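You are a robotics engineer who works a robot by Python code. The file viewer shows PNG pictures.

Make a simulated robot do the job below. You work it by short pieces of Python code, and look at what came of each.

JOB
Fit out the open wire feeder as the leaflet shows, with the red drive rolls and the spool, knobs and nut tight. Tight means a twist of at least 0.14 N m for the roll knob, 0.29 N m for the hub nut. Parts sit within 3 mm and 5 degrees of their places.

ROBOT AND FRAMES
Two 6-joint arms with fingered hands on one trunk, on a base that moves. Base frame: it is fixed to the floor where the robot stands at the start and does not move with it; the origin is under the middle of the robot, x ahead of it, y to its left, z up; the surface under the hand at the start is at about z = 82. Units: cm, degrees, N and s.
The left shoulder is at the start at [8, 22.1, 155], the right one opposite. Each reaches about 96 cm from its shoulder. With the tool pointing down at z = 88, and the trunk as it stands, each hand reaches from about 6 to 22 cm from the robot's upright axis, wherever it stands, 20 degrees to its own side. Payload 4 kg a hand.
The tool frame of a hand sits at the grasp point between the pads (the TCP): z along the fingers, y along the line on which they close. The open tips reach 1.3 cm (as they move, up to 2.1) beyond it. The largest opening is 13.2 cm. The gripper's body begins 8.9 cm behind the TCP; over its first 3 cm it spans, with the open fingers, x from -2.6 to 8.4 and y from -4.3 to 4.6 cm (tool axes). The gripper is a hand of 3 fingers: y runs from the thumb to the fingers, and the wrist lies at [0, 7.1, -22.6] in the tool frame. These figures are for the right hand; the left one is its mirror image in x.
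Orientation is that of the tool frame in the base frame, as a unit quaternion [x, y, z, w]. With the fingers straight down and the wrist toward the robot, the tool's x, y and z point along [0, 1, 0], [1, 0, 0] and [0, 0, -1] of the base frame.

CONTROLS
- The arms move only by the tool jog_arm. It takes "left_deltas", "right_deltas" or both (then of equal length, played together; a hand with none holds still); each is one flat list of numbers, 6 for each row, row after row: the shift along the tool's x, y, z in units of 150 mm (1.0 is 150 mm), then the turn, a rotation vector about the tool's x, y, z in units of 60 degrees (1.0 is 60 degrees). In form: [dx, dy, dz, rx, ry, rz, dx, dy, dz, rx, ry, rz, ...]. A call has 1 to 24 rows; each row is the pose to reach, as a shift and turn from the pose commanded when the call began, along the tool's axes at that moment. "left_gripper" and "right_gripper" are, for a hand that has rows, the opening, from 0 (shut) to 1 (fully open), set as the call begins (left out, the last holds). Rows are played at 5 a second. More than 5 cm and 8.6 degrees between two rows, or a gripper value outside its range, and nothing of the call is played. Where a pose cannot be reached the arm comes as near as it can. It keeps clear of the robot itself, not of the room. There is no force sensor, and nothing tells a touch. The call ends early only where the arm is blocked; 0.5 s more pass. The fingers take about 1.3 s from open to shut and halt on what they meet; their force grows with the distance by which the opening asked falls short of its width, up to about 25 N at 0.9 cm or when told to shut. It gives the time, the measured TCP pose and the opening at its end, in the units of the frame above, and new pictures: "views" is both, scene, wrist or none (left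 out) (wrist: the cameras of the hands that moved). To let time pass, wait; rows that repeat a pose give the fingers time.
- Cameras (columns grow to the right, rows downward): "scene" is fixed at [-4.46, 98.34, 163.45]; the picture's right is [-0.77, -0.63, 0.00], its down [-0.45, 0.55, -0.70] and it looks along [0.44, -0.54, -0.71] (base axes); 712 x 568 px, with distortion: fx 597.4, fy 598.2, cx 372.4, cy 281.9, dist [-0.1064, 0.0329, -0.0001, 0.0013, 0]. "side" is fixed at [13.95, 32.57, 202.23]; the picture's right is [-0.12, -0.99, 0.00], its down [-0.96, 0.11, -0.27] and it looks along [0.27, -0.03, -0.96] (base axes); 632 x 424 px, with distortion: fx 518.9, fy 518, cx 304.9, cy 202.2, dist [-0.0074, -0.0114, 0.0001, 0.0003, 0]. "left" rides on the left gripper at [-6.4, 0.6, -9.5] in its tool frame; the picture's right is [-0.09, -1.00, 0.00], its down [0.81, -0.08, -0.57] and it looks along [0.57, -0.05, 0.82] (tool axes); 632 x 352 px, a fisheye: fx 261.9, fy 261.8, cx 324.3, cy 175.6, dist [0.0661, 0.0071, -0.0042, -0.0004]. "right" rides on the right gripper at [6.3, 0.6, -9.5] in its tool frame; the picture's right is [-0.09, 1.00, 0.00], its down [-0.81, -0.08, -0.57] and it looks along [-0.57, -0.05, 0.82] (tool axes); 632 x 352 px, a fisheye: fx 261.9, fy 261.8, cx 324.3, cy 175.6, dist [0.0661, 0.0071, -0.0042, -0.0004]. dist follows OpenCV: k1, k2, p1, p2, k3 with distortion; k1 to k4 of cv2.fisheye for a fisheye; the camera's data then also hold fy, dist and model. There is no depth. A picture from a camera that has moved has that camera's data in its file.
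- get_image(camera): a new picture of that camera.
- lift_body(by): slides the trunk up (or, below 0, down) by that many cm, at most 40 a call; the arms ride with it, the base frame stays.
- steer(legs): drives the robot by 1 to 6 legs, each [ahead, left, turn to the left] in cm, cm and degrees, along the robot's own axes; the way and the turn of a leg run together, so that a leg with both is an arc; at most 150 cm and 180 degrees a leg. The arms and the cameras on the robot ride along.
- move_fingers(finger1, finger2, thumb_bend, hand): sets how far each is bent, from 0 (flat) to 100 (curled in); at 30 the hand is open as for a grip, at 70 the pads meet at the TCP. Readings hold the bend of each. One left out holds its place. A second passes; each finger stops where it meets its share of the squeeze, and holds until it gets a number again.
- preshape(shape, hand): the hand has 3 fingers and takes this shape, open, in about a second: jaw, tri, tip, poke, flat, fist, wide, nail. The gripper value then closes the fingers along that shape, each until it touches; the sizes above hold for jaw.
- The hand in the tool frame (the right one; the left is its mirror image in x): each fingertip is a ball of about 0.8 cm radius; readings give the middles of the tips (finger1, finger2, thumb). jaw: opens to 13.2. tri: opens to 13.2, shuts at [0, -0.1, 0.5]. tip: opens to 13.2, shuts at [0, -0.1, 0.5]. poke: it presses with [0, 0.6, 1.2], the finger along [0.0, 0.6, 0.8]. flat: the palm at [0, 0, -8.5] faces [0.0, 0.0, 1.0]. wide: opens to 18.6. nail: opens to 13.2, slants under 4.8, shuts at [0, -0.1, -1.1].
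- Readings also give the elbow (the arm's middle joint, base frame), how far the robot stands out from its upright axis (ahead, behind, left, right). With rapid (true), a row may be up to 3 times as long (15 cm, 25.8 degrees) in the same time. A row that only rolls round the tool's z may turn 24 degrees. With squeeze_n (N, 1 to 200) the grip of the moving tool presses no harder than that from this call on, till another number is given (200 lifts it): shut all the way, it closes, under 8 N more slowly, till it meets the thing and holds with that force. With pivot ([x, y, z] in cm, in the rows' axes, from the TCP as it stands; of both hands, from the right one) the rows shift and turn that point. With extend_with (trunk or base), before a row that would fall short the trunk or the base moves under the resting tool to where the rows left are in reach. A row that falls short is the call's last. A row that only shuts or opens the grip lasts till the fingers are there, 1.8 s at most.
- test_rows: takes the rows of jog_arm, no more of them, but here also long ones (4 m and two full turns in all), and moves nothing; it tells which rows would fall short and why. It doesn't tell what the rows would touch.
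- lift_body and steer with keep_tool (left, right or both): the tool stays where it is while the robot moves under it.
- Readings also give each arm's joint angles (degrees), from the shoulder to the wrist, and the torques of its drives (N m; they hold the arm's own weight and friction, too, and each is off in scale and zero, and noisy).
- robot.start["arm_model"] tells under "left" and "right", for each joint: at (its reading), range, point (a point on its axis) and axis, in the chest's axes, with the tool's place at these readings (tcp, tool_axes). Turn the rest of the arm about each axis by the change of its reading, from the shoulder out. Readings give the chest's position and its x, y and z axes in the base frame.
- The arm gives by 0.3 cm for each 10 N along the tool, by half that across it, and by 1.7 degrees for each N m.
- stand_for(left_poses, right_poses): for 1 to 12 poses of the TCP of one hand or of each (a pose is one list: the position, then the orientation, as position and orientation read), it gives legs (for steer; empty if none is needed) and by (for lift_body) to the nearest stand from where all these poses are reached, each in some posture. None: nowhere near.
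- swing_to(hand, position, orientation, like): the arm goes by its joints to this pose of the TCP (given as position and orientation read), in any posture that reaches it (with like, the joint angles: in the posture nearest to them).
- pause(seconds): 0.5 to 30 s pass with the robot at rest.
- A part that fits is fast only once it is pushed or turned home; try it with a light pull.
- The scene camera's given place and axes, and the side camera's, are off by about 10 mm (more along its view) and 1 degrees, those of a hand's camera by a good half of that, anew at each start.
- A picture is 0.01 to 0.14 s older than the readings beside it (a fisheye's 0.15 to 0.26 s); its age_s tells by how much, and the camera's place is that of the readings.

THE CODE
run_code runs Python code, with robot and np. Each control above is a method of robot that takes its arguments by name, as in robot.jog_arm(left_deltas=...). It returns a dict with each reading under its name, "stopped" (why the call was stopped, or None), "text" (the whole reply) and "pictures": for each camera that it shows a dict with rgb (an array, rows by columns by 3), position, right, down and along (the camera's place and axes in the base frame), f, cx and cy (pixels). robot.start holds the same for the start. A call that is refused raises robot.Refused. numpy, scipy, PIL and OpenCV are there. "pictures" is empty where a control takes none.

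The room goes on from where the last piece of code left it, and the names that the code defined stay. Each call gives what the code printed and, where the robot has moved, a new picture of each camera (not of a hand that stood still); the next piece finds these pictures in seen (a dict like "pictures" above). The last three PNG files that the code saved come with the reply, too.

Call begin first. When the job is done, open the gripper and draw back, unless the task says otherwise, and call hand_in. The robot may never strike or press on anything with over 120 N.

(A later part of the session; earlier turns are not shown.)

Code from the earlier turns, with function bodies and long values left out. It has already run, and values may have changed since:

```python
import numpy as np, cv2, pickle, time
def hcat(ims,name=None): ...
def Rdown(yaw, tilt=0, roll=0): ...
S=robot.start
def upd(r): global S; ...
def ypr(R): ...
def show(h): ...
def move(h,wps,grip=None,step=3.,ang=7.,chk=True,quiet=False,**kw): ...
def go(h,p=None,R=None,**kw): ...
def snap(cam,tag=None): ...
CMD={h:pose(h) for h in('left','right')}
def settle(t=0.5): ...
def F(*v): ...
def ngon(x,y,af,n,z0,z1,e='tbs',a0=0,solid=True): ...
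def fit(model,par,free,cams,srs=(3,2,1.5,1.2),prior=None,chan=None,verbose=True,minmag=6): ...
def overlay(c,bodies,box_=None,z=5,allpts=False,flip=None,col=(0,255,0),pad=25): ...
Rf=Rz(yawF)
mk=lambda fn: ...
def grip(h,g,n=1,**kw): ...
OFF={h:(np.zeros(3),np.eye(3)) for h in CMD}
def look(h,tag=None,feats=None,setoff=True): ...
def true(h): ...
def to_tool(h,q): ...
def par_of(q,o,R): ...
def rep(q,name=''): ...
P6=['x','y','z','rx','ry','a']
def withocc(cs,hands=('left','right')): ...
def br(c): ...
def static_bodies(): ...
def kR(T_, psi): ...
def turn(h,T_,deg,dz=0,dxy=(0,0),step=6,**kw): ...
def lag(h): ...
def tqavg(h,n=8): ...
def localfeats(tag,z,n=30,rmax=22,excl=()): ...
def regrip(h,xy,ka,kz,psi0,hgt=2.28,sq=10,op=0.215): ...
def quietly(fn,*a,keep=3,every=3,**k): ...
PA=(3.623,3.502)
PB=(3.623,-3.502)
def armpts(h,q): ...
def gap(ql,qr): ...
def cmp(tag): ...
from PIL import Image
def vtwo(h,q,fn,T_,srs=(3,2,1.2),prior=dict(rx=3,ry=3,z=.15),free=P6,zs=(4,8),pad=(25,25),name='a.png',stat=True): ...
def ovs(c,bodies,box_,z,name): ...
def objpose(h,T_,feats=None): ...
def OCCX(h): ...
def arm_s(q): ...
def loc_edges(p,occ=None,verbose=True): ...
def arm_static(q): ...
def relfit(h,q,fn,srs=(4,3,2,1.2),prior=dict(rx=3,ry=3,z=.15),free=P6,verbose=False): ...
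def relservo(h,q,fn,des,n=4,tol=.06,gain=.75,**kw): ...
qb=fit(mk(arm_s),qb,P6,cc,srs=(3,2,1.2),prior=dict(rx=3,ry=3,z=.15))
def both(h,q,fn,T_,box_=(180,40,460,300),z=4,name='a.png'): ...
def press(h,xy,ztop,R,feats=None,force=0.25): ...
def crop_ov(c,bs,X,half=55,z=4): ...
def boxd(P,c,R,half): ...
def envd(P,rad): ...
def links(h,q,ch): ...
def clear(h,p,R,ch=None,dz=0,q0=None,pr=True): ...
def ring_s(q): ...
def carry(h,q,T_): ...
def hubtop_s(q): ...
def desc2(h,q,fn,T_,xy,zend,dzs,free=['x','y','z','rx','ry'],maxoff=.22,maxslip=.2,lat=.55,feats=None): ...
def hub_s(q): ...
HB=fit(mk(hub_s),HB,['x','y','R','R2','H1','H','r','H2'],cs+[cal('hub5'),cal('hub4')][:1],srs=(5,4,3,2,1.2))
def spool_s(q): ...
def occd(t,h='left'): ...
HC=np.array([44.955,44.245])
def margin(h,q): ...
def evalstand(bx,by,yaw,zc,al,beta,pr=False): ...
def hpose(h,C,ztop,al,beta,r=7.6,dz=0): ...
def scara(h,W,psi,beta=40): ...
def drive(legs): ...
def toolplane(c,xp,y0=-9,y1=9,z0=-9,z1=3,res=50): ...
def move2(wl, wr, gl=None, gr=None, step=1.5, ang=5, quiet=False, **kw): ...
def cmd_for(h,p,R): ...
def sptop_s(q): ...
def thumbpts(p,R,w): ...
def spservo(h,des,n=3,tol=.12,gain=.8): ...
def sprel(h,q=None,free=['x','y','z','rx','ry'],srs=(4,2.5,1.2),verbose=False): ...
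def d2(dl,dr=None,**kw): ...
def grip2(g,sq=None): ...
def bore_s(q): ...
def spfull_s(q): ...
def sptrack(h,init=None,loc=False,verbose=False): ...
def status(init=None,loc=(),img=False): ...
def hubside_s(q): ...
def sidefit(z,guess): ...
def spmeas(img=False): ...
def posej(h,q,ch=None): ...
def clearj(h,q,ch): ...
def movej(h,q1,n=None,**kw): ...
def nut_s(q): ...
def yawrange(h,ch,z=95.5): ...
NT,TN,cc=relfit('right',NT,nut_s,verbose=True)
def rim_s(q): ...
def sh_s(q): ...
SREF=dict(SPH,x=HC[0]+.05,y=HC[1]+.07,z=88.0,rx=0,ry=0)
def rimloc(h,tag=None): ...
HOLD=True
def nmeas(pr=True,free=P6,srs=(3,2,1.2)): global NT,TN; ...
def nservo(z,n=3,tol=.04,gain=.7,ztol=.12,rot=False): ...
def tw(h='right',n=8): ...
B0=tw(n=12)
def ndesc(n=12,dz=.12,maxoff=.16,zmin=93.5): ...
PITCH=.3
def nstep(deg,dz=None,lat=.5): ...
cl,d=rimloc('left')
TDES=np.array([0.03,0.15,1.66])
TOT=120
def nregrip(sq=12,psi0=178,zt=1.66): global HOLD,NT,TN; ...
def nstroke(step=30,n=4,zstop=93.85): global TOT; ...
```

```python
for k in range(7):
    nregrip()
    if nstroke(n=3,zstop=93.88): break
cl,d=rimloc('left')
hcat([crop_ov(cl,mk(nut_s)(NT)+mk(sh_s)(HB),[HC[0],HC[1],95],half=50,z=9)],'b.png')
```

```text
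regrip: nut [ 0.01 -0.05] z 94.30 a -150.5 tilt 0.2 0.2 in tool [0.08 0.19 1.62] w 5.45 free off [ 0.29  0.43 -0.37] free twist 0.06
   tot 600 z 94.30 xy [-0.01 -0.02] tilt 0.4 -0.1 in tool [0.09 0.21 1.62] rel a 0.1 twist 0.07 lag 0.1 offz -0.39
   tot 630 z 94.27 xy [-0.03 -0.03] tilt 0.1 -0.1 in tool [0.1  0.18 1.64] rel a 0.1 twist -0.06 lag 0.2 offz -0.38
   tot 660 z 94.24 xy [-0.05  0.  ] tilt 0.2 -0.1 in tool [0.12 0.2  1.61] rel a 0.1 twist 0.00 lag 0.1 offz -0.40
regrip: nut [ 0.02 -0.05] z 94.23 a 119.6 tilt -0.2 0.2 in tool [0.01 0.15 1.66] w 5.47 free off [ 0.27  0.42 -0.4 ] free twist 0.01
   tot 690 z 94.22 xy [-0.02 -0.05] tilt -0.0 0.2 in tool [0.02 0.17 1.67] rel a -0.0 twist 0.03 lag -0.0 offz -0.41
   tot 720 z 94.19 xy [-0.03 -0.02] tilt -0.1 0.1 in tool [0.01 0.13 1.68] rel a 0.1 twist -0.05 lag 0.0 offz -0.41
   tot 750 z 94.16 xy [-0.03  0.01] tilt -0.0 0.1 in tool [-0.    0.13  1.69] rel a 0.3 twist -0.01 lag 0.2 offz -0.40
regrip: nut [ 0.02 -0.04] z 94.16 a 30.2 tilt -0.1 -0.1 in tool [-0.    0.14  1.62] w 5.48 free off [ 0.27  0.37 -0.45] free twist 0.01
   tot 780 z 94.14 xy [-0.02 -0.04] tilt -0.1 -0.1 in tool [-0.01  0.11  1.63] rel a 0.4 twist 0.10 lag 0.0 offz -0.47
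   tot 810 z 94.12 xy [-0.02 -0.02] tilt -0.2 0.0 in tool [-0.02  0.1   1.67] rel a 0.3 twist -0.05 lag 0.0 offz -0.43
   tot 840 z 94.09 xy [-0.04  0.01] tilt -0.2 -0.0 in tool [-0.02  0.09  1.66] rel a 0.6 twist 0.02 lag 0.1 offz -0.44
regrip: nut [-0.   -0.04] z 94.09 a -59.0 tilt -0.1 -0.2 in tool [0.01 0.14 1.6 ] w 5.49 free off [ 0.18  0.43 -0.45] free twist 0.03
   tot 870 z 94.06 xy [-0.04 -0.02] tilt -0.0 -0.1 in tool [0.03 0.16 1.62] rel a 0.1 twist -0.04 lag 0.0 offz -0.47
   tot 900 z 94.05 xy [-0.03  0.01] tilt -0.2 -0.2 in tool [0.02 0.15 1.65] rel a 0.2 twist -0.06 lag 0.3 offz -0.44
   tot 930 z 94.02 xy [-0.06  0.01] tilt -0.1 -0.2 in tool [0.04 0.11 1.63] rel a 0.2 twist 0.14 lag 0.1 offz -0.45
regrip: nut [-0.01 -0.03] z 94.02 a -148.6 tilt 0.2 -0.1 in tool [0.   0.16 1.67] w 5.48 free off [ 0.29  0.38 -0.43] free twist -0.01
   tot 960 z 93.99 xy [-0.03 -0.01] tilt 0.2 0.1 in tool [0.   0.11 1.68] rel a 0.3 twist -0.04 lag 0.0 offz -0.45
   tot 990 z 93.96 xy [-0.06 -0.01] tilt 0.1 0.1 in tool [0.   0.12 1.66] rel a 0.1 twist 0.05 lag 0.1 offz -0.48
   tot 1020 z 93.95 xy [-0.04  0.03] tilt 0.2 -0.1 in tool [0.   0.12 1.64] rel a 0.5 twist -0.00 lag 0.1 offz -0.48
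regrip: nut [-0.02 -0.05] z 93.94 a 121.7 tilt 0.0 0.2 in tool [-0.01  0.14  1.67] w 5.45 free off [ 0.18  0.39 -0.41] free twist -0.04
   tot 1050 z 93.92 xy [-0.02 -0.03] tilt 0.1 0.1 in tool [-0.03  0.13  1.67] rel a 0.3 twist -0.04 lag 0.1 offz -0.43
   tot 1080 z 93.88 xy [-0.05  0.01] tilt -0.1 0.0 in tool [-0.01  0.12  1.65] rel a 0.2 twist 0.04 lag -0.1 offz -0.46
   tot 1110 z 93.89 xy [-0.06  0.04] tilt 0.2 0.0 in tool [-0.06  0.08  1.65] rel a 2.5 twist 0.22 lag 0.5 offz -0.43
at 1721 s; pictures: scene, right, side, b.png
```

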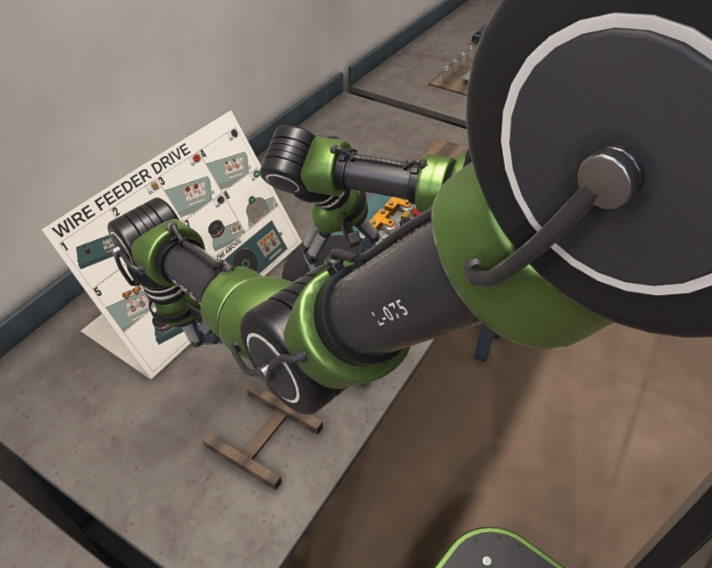

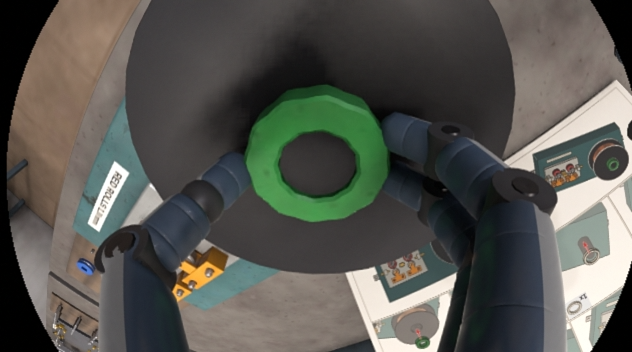

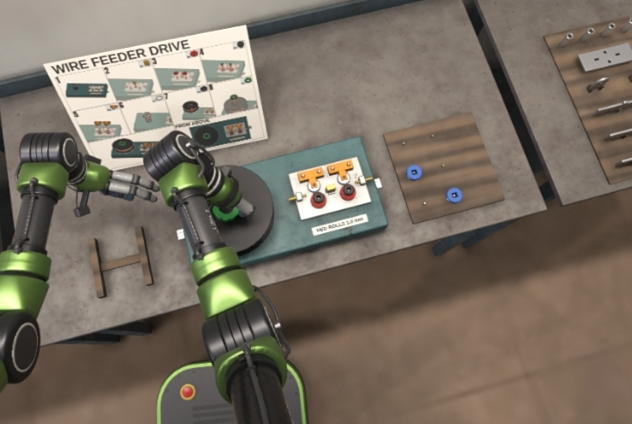

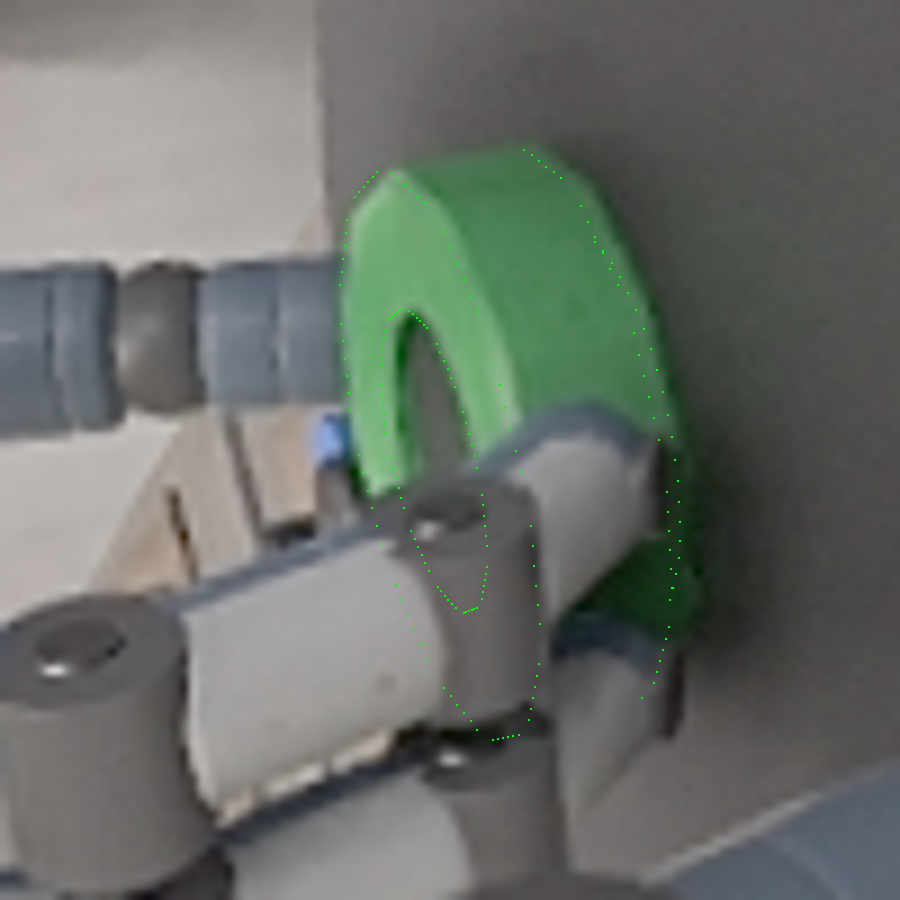

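```python
nregrip(sq=25,psi0=150,zt=1.62)
B1=tw(n=12); L1=lag('right'); print('held at rest: twist',B1,'lag',L1); A0=NT['a']; hist=[]
for i in range(14):
    turn('right',TN,-2.5); settle(); nmeas(False); t=tw(n=8)-B0; l=lag('right')-0.05
    print(' step',i,'nut turned %.1f'%((A0-NT['a']+180)%360-180),'z %.2f'%NT['z'],'twist %.2f'%t,'lag %.2f -> %.2f N m'%(l,l/1.7),'rel a %.1f'%((NT['a']-ypr(true('right')[1])[0]+15)%30-15),'in tool',TN[0])
    if t>.58 or l>1.3: break
```

```text
regrip: nut [-0.02 -0.04] z 93.88 a 34.9 tilt -0.2 0.0 in tool [-0.01  0.14  1.58] w 5.37 free off [ 0.21  0.39 -0.42] free twist -0.04
held at rest: twist -0.03288970923616879 lag -0.007348347419060878
 step 0 nut turned 0.6 z 93.89 twist 0.23 lag 0.45 -> 0.27 N m rel a 1.1 in tool [-0.04  0.13  1.57]
 step 1 nut turned 2.4 z 93.88 twist 0.27 lag 0.81 -> 0.48 N m rel a 1.5 in tool [-0.04  0.11  1.56]
 step 2 nut turned 4.5 z 93.88 twist 0.29 lag 0.92 -> 0.54 N m rel a 1.7 in tool [-0.05  0.11  1.58]
 step 3 nut turned 6.6 z 93.88 twist 0.35 lag 0.87 -> 0.51 N m rel a 2.1 in tool [-0.05  0.07  1.6 ]
 step 4 nut turned 8.9 z 93.89 twist 0.47 lag 0.85 -> 0.50 N m rel a 2.3 in tool [-0.04  0.08  1.61]
 step 5 nut turned 10.7 z 93.88 twist 0.51 lag 1.29 -> 0.76 N m rel a 2.7 in tool [-0.04  0.07  1.6 ]
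 step 6 nut turned 12.8 z 93.87 twist 0.59 lag 1.31 -> 0.77 N m rel a 3.0 in tool [-0.06  0.07  1.6 ]
at 1776 s; pictures: scene, right, side
```

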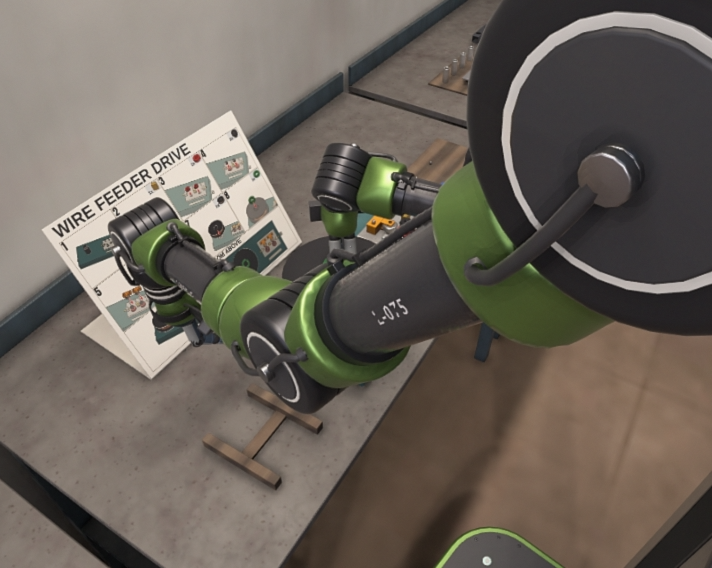

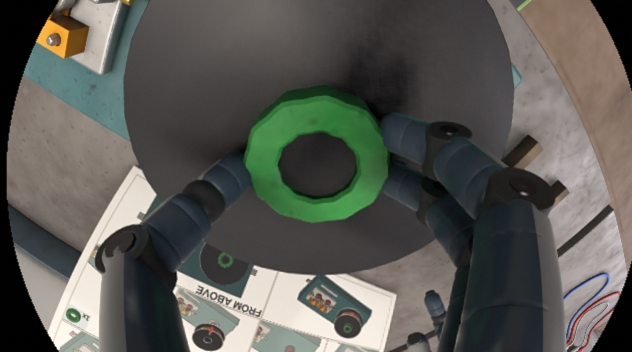

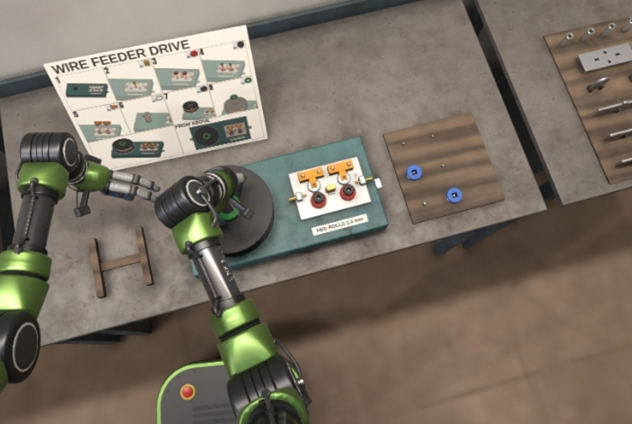

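```python
A1_=NT['a']; turn('right',TN,1.5); settle(); grip('right',0.62,n=1); settle(1.0); HOLD=False
go('right',CMD['right'][0]+[0,0,3.5],step=1,quiet=True); settle()
cc=nmeas(); print('angle change after release',NT['a']-A1_,'free twist',tw(n=10))
upd(robot.pause(seconds=5)); cc=nmeas()
cl,d=rimloc('left')
hcat([overlay(br(cc[0]),mk(nut_s)(NT)+mk(rim_s)(SREF),box_=(130,0,530,300),z=3,flip=False)],'a.png')
im=np.asarray(br(cl)['rgb'])[0:200,130:390]; Image.fromarray(np.rot90(im,-1).copy()).resize((1000,1300),Image.BICUBIC).save('b.png')
```

```text
nut [-0.03 -0.01] z 93.91 tilt 0.2 0.2 a 23.0 psi 139.2 in tool [-0.05 -0.06  5.11] off [ 0.09  0.47 -0.4 ] rimd [ 0.1  -0.05  0.01]
angle change after release 0.8320874360974351 free twist -0.05769281227642203
  nut [-0.03 -0.01] z 93.91 tilt 0.3 0.2 a 22.9 psi 139.2 in tool [-0.05 -0.05  5.11] off [ 0.09  0.47 -0.4 ] rimd [ 0.09 -0.06  0.01]
at 1792 s; pictures: scene, right, side, a.png, b.png
```

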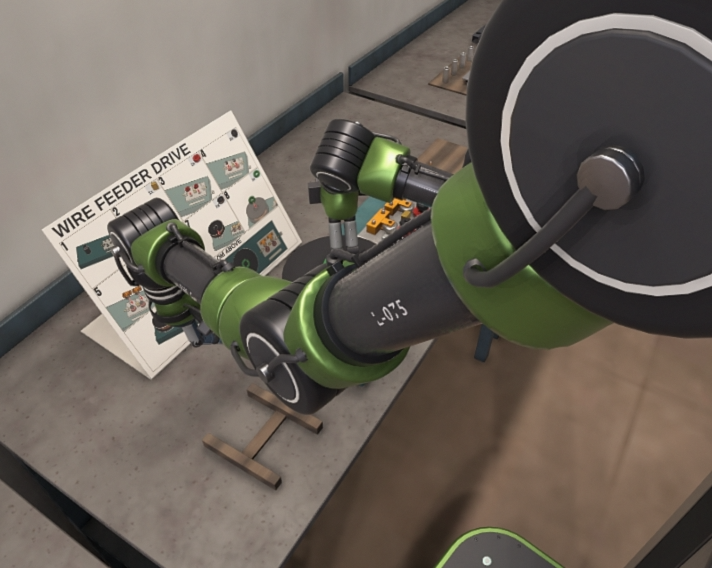

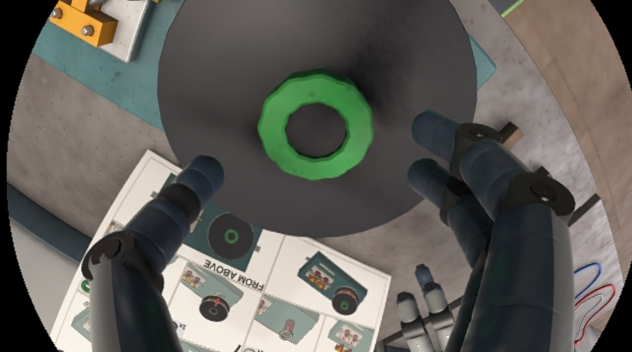

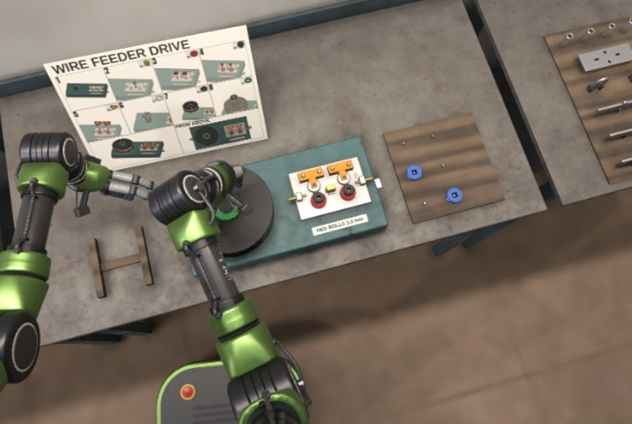

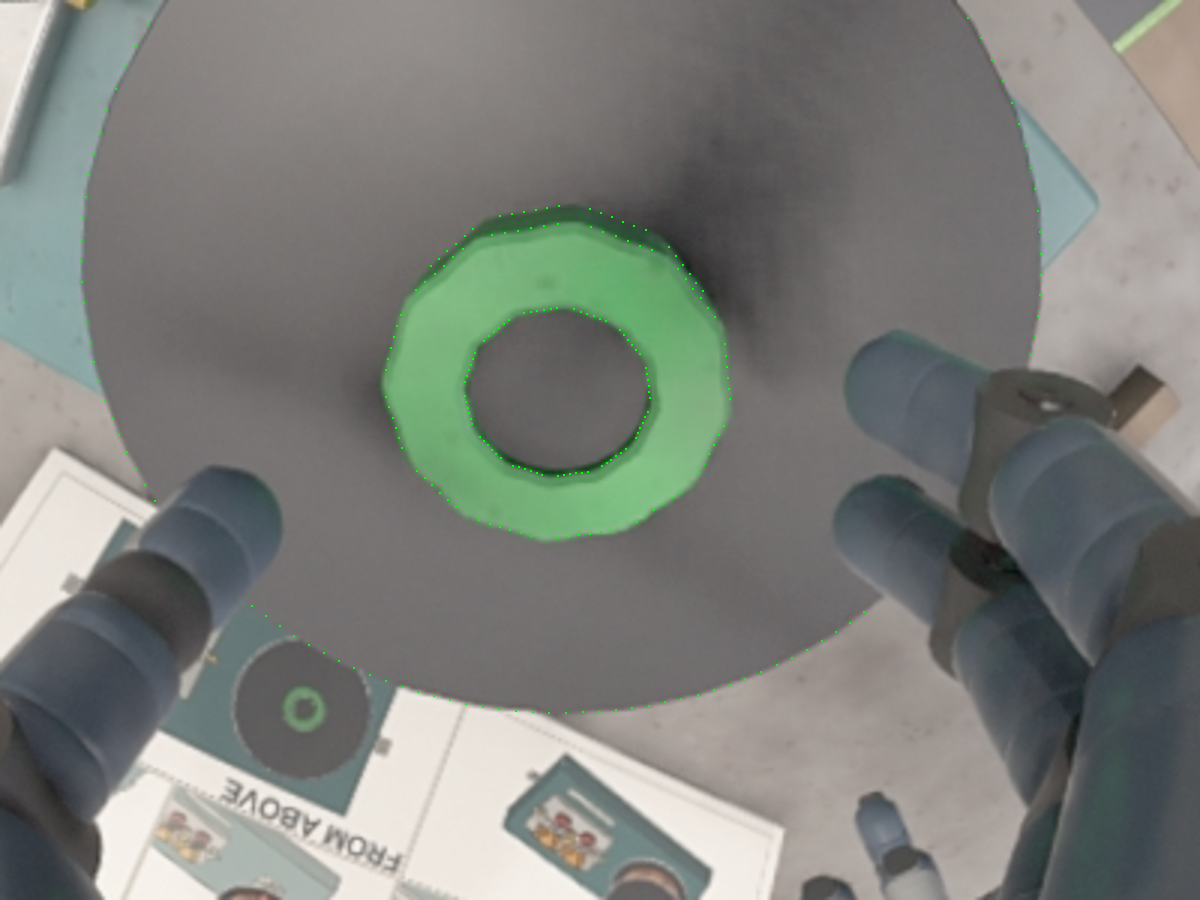

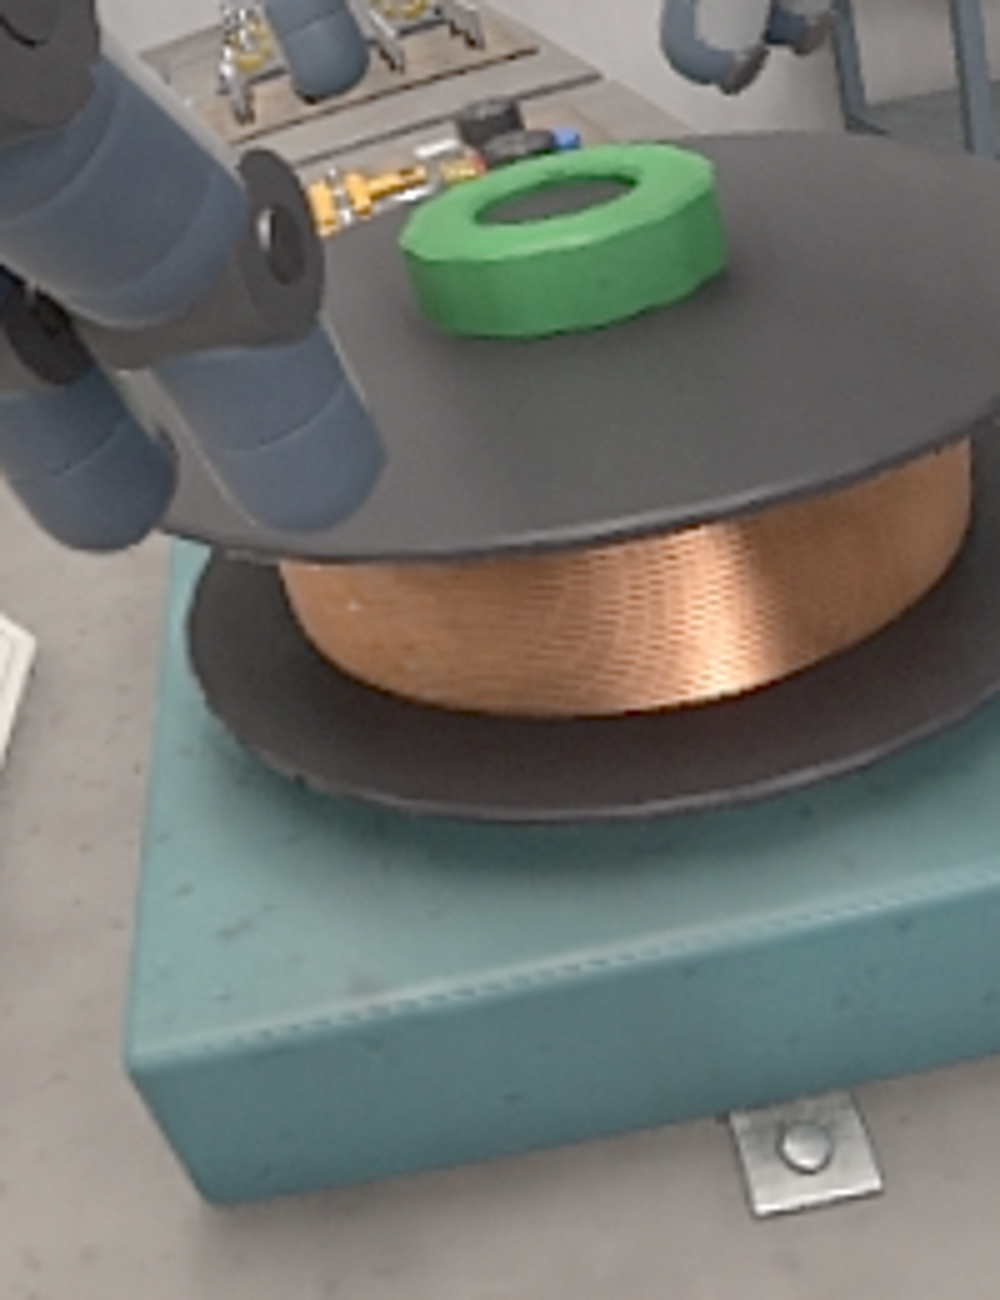

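```python
def nb_s(q):
    a=ngon(0,0,q['af'],12,0,1.4,'b'); a['n']=8; return [a]
nb=fit(mk(nb_s),dict(NT,z=93.62,rx=0,ry=0),['z'],[cl],srs=(2.5,1.5)); print('nut lower edge z',nb['z'],'spool top',SREF['z']+5.5)
move('left',[(CMD['left'][0]+[-2,6,10],CMD['left'][1])],quiet=True)
move('right',[(CMD['right'][0]+[0,0,4],CMD['right'][1]),([44,22,101],Rdown(115,0,0))],grip=0.85); settle()
c=look('right','final'); cc=withocc([c],['right'])
for xy in (PA,PB):
    r_=fit(mk(arm_s),par_of(qb,F(xy[0],xy[1],0),Rf),P6,cc,srs=(2,1.2),prior=dict(rx=3,ry=3,z=.15),verbose=False); rep(r_,'arm')
hcat([overlay(br(cc[0]),static_bodies(),box_=(150,20,480,260),z=4,flip=False)],'a.png')
```

```text
fit n 48 med 0.12 z=93.714(0.008)
nut lower edge z 93.71392349223946 spool top 93.5
right t1796.4 p [ 44.16  22.54 100.27] ypr [115.18  -0.57  -0.6 ] w 11.12 | meas-cmd [ 0.16  0.54 -0.73] [ 0.77 -0.3   0.18] q [5.7, 9.7, 0.0, 91.4, -33.1, -79.0, -121.8]
loc n 42 med 0.07 corr [-0.12  0.1  -0.06 -0.04 -0.05 -0.1 ]
  true tcp [ 44.07  22.58 100.21] [115.11  -0.36  -0.48] true-cmd [ 0.07  0.58 -0.79]
arm in F: pos [3.77 3.53 0.01] rx,ry,yaw [-0.25 -3.46 -0.25]
arm in F: pos [ 3.74 -3.56  0.  ] rx,ry,yaw [-0.26 -2.95 -0.19]
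at 1797 s; pictures: scene, right, left, side, a.png
```

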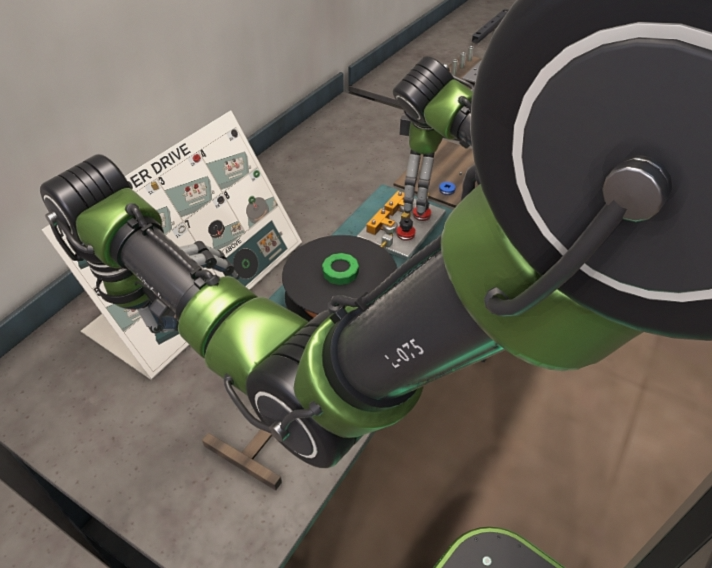

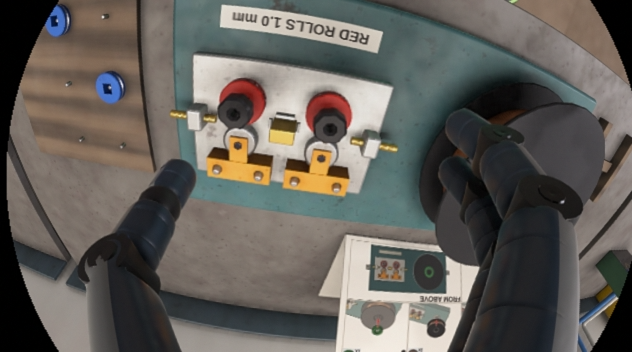

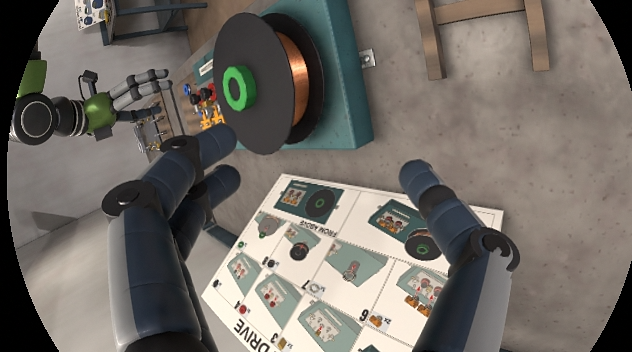

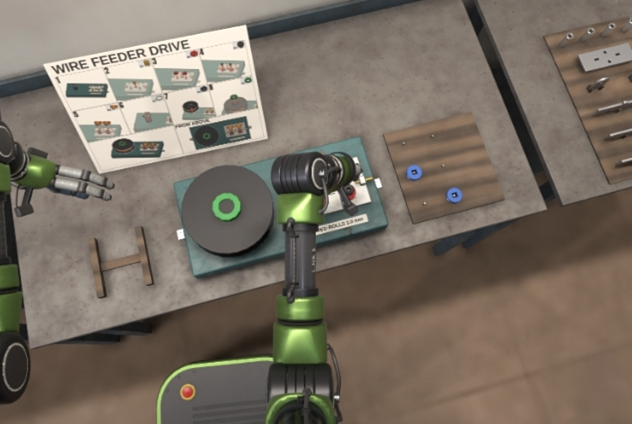

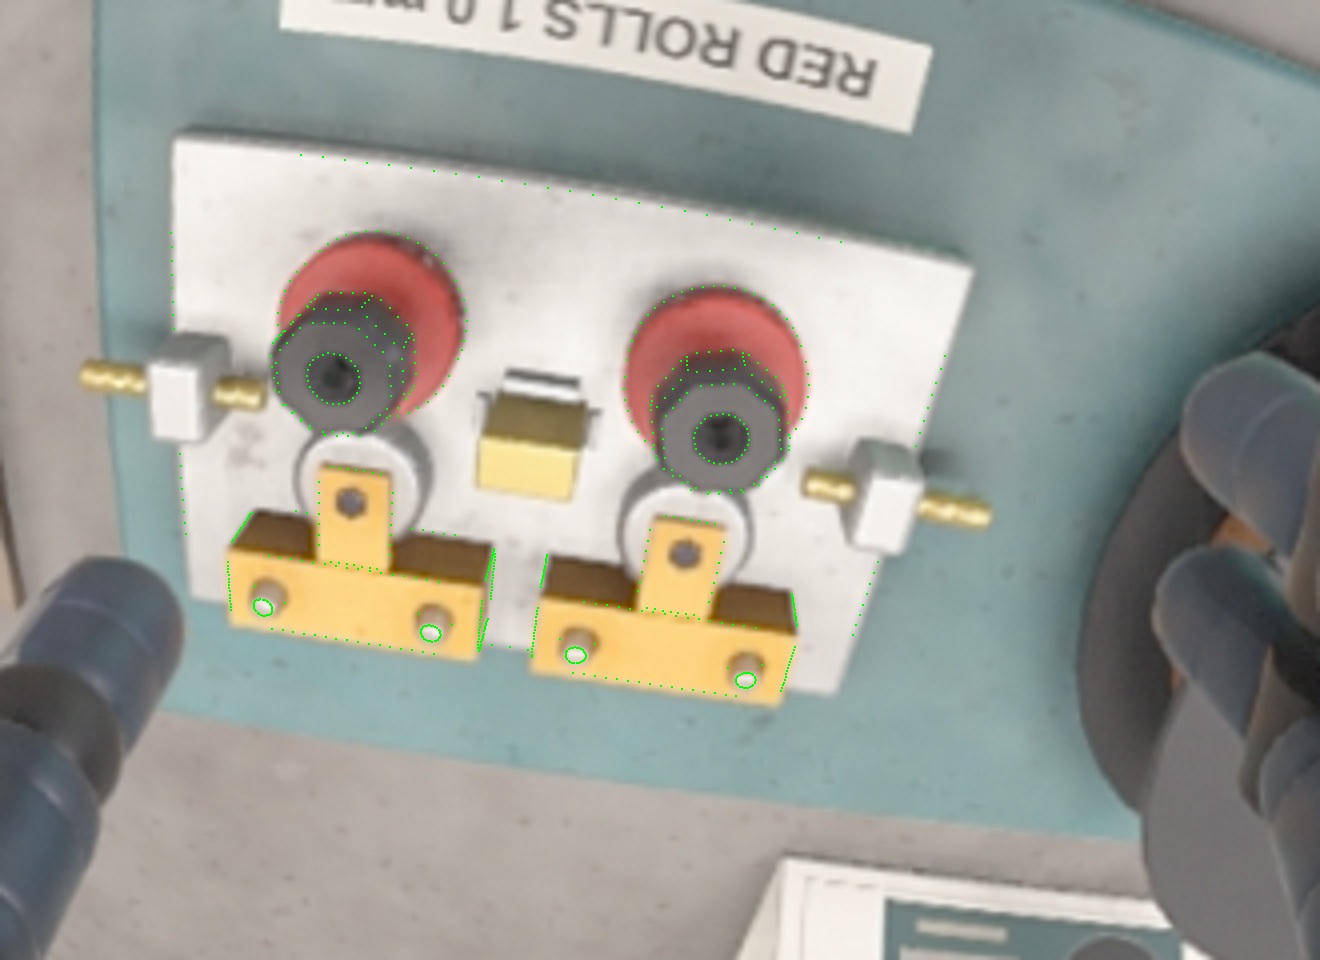

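```python
move('right',[([42,22,106],Rdown(115,-15,0))],grip=1.0)
movej('right',[-12,-8,0,135,0,-85,-100])
movej('left',[12,-8,0,135,0,-85,-100],grip=1.0)
upd(robot.pause(seconds=2)); print(S['stands out'])
ps=snap('side','end_s'); Image.fromarray(np.asarray(ps['rgb'])).resize((1264,848),Image.LANCZOS).save('a.png')
```

```text
right t1798.1 p [ 42.33  22.4  105.49] ypr [115.09 -15.23  -0.33] w 13.14 | meas-cmd [ 0.33  0.4  -0.51] [ 0.34 -0.19  0.  ] q [12.3, 13.8, 0.0, 96.5, -19.2, -93.7, -132.3]
right t1801.5 p [ 35.75  50.72 118.63] ypr [136.24 -22.78 -46.14] w 13.14 | meas-cmd [ 0.2   0.17 -0.47] [ 0.23 -0.3   0.03] q [-12.2, -9.1, 0.0, 135.0, -0.1, -83.3, -99.7]
left t1804.2 p [ 39.61  77.86 119.65] ypr [-114.15  -22.7    45.79] w 13.13 | meas-cmd [-0.09  0.65  0.48] [ 0.09 -0.07 -0.04] q [13.4, -8.1, 0.0, 136.2, 0.9, -85.8, -101.1]
[54.5, 29.0, 34.2, 30.6]
at 1806 s; pictures: scene, right, left, side, a.png
```

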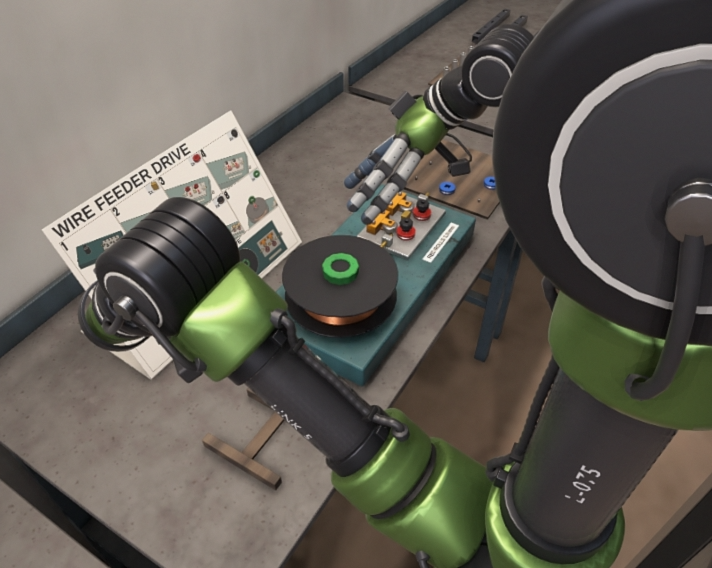

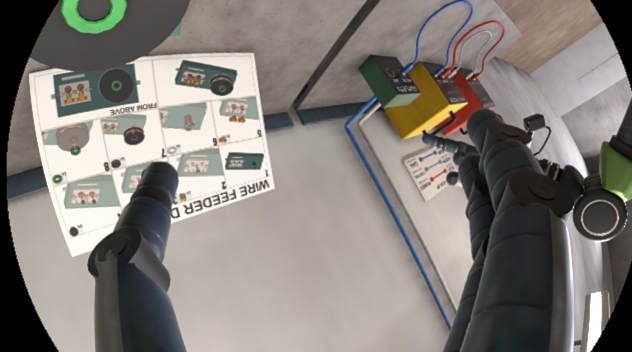

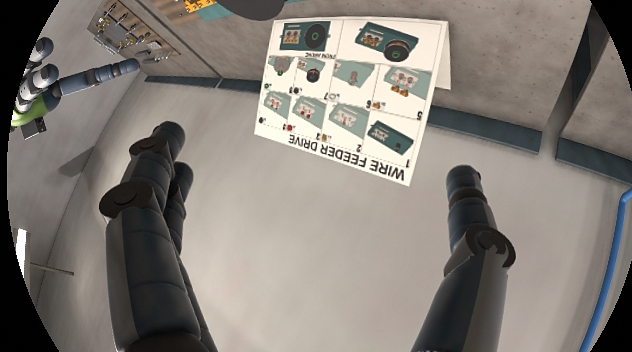

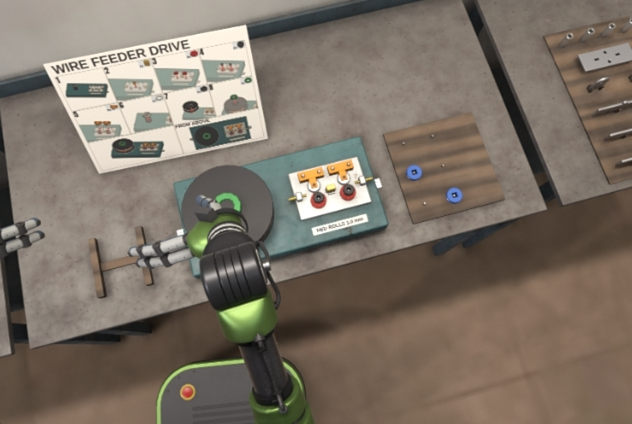

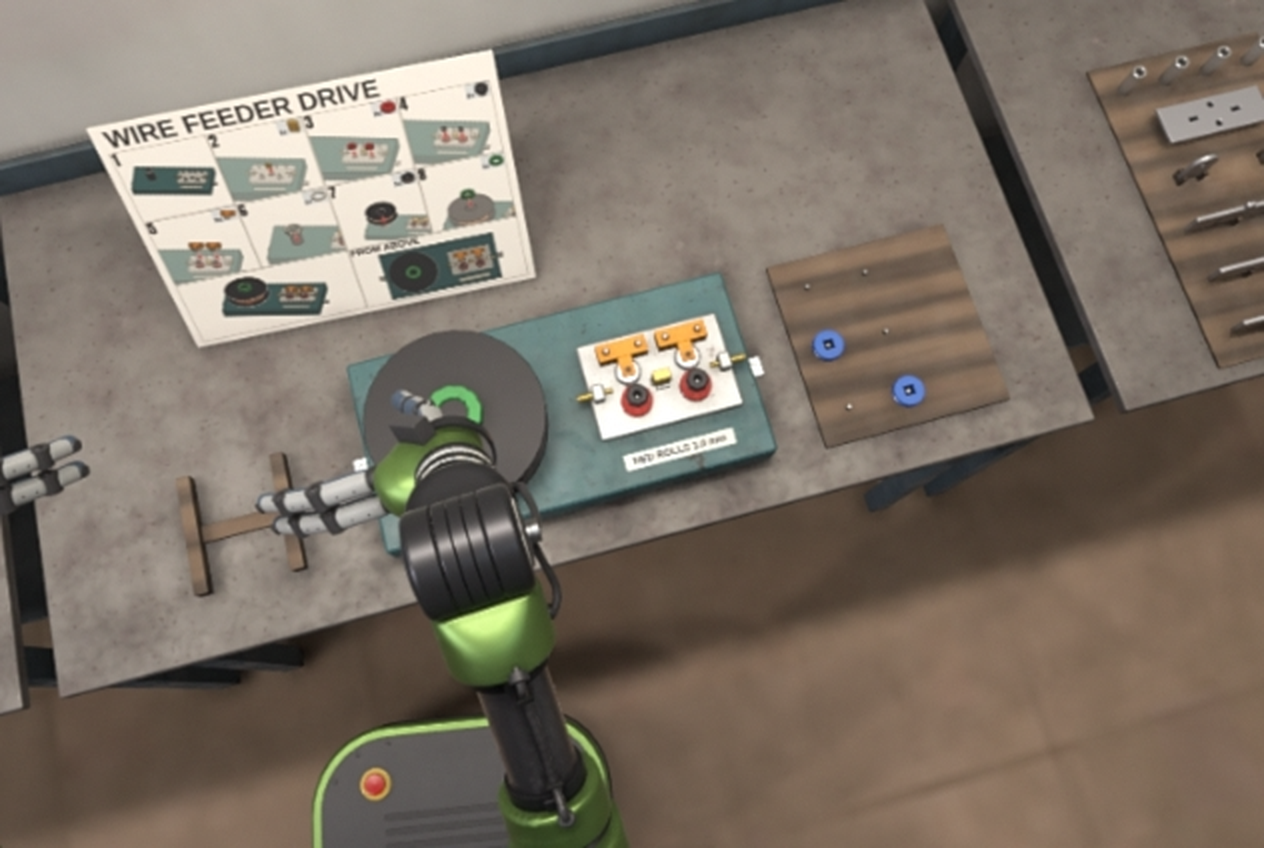

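```python
r=upd(robot.steer(legs=[[-20,0,0]])); print(r['stopped'],S['chest position']); upd(robot.pause(seconds=2))
ps=snap('side','end_s'); Image.fromarray(np.asarray(ps['rgb'])[0:300,30:530]).resize((1500,900),Image.LANCZOS).save('a.png')
```

```text
None [-30.85, 56.51, 156.52]
at 1811 s; pictures: scene, right, left, side, a.png
```

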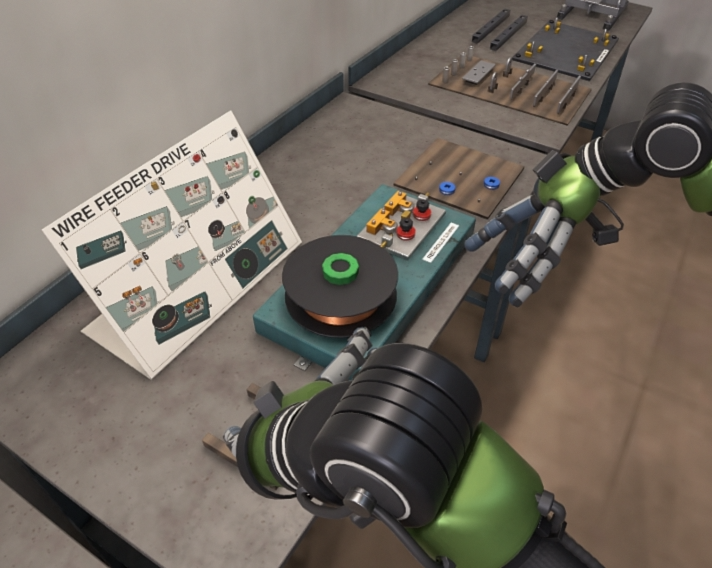

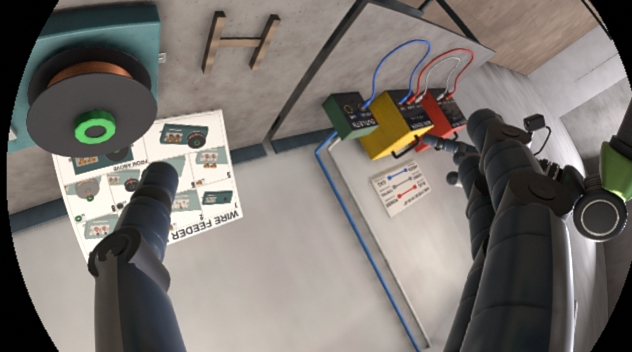

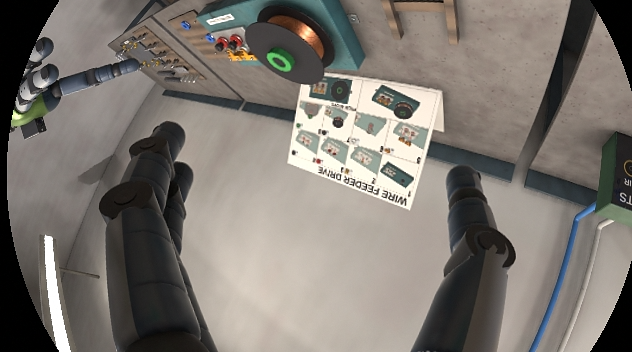

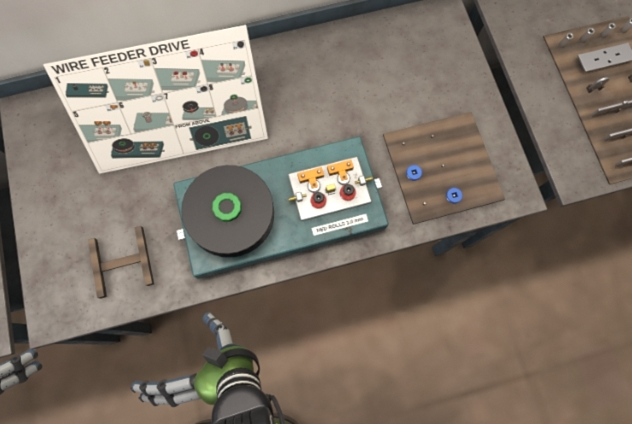

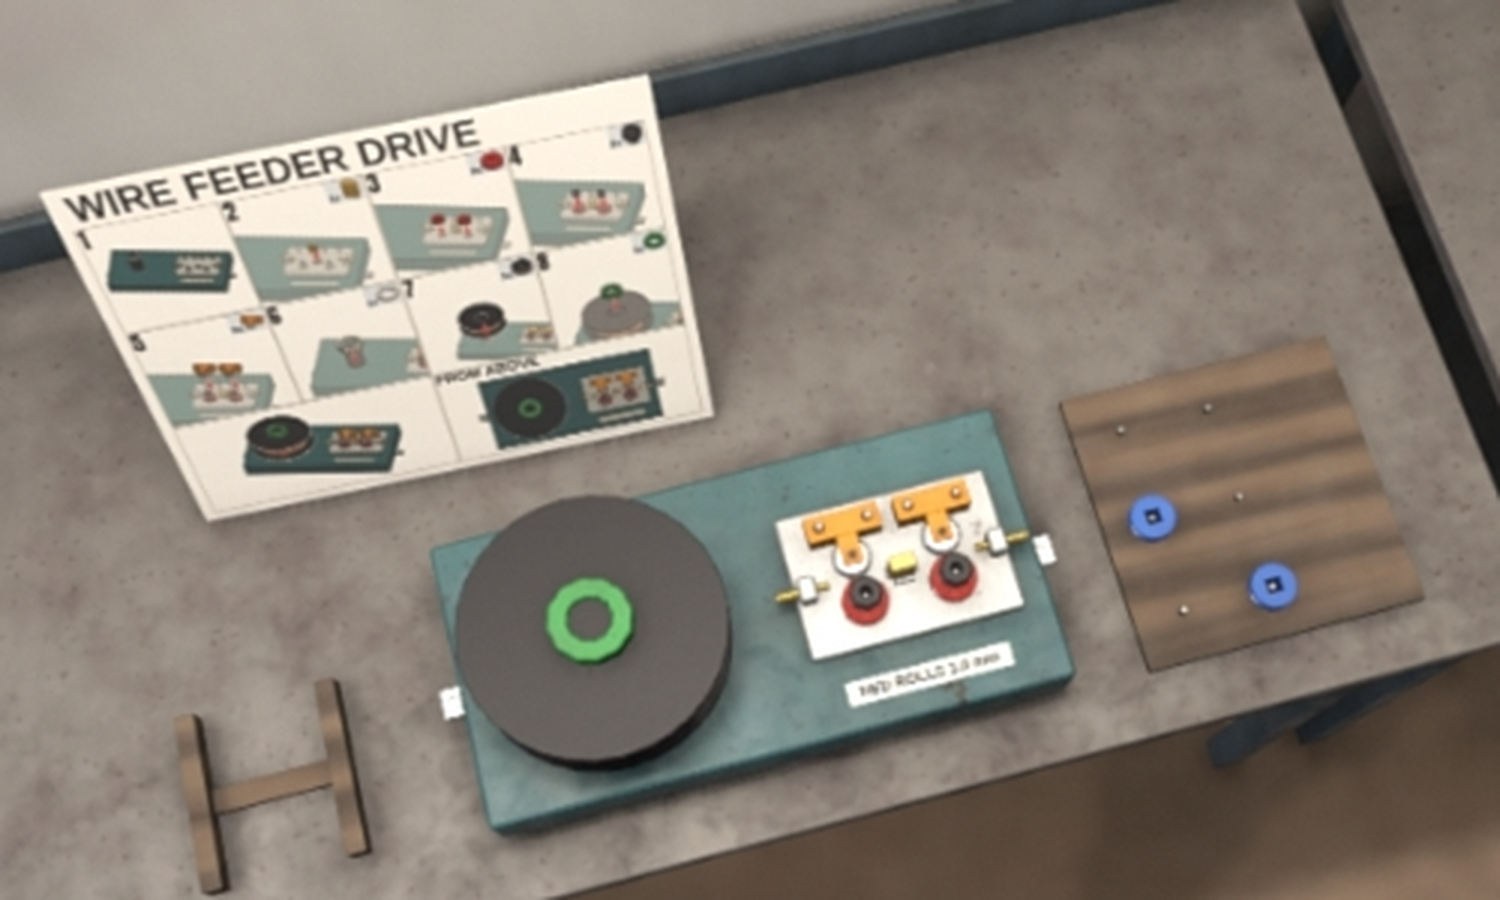

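Request:
hand_in()

```text
Handed in.
```

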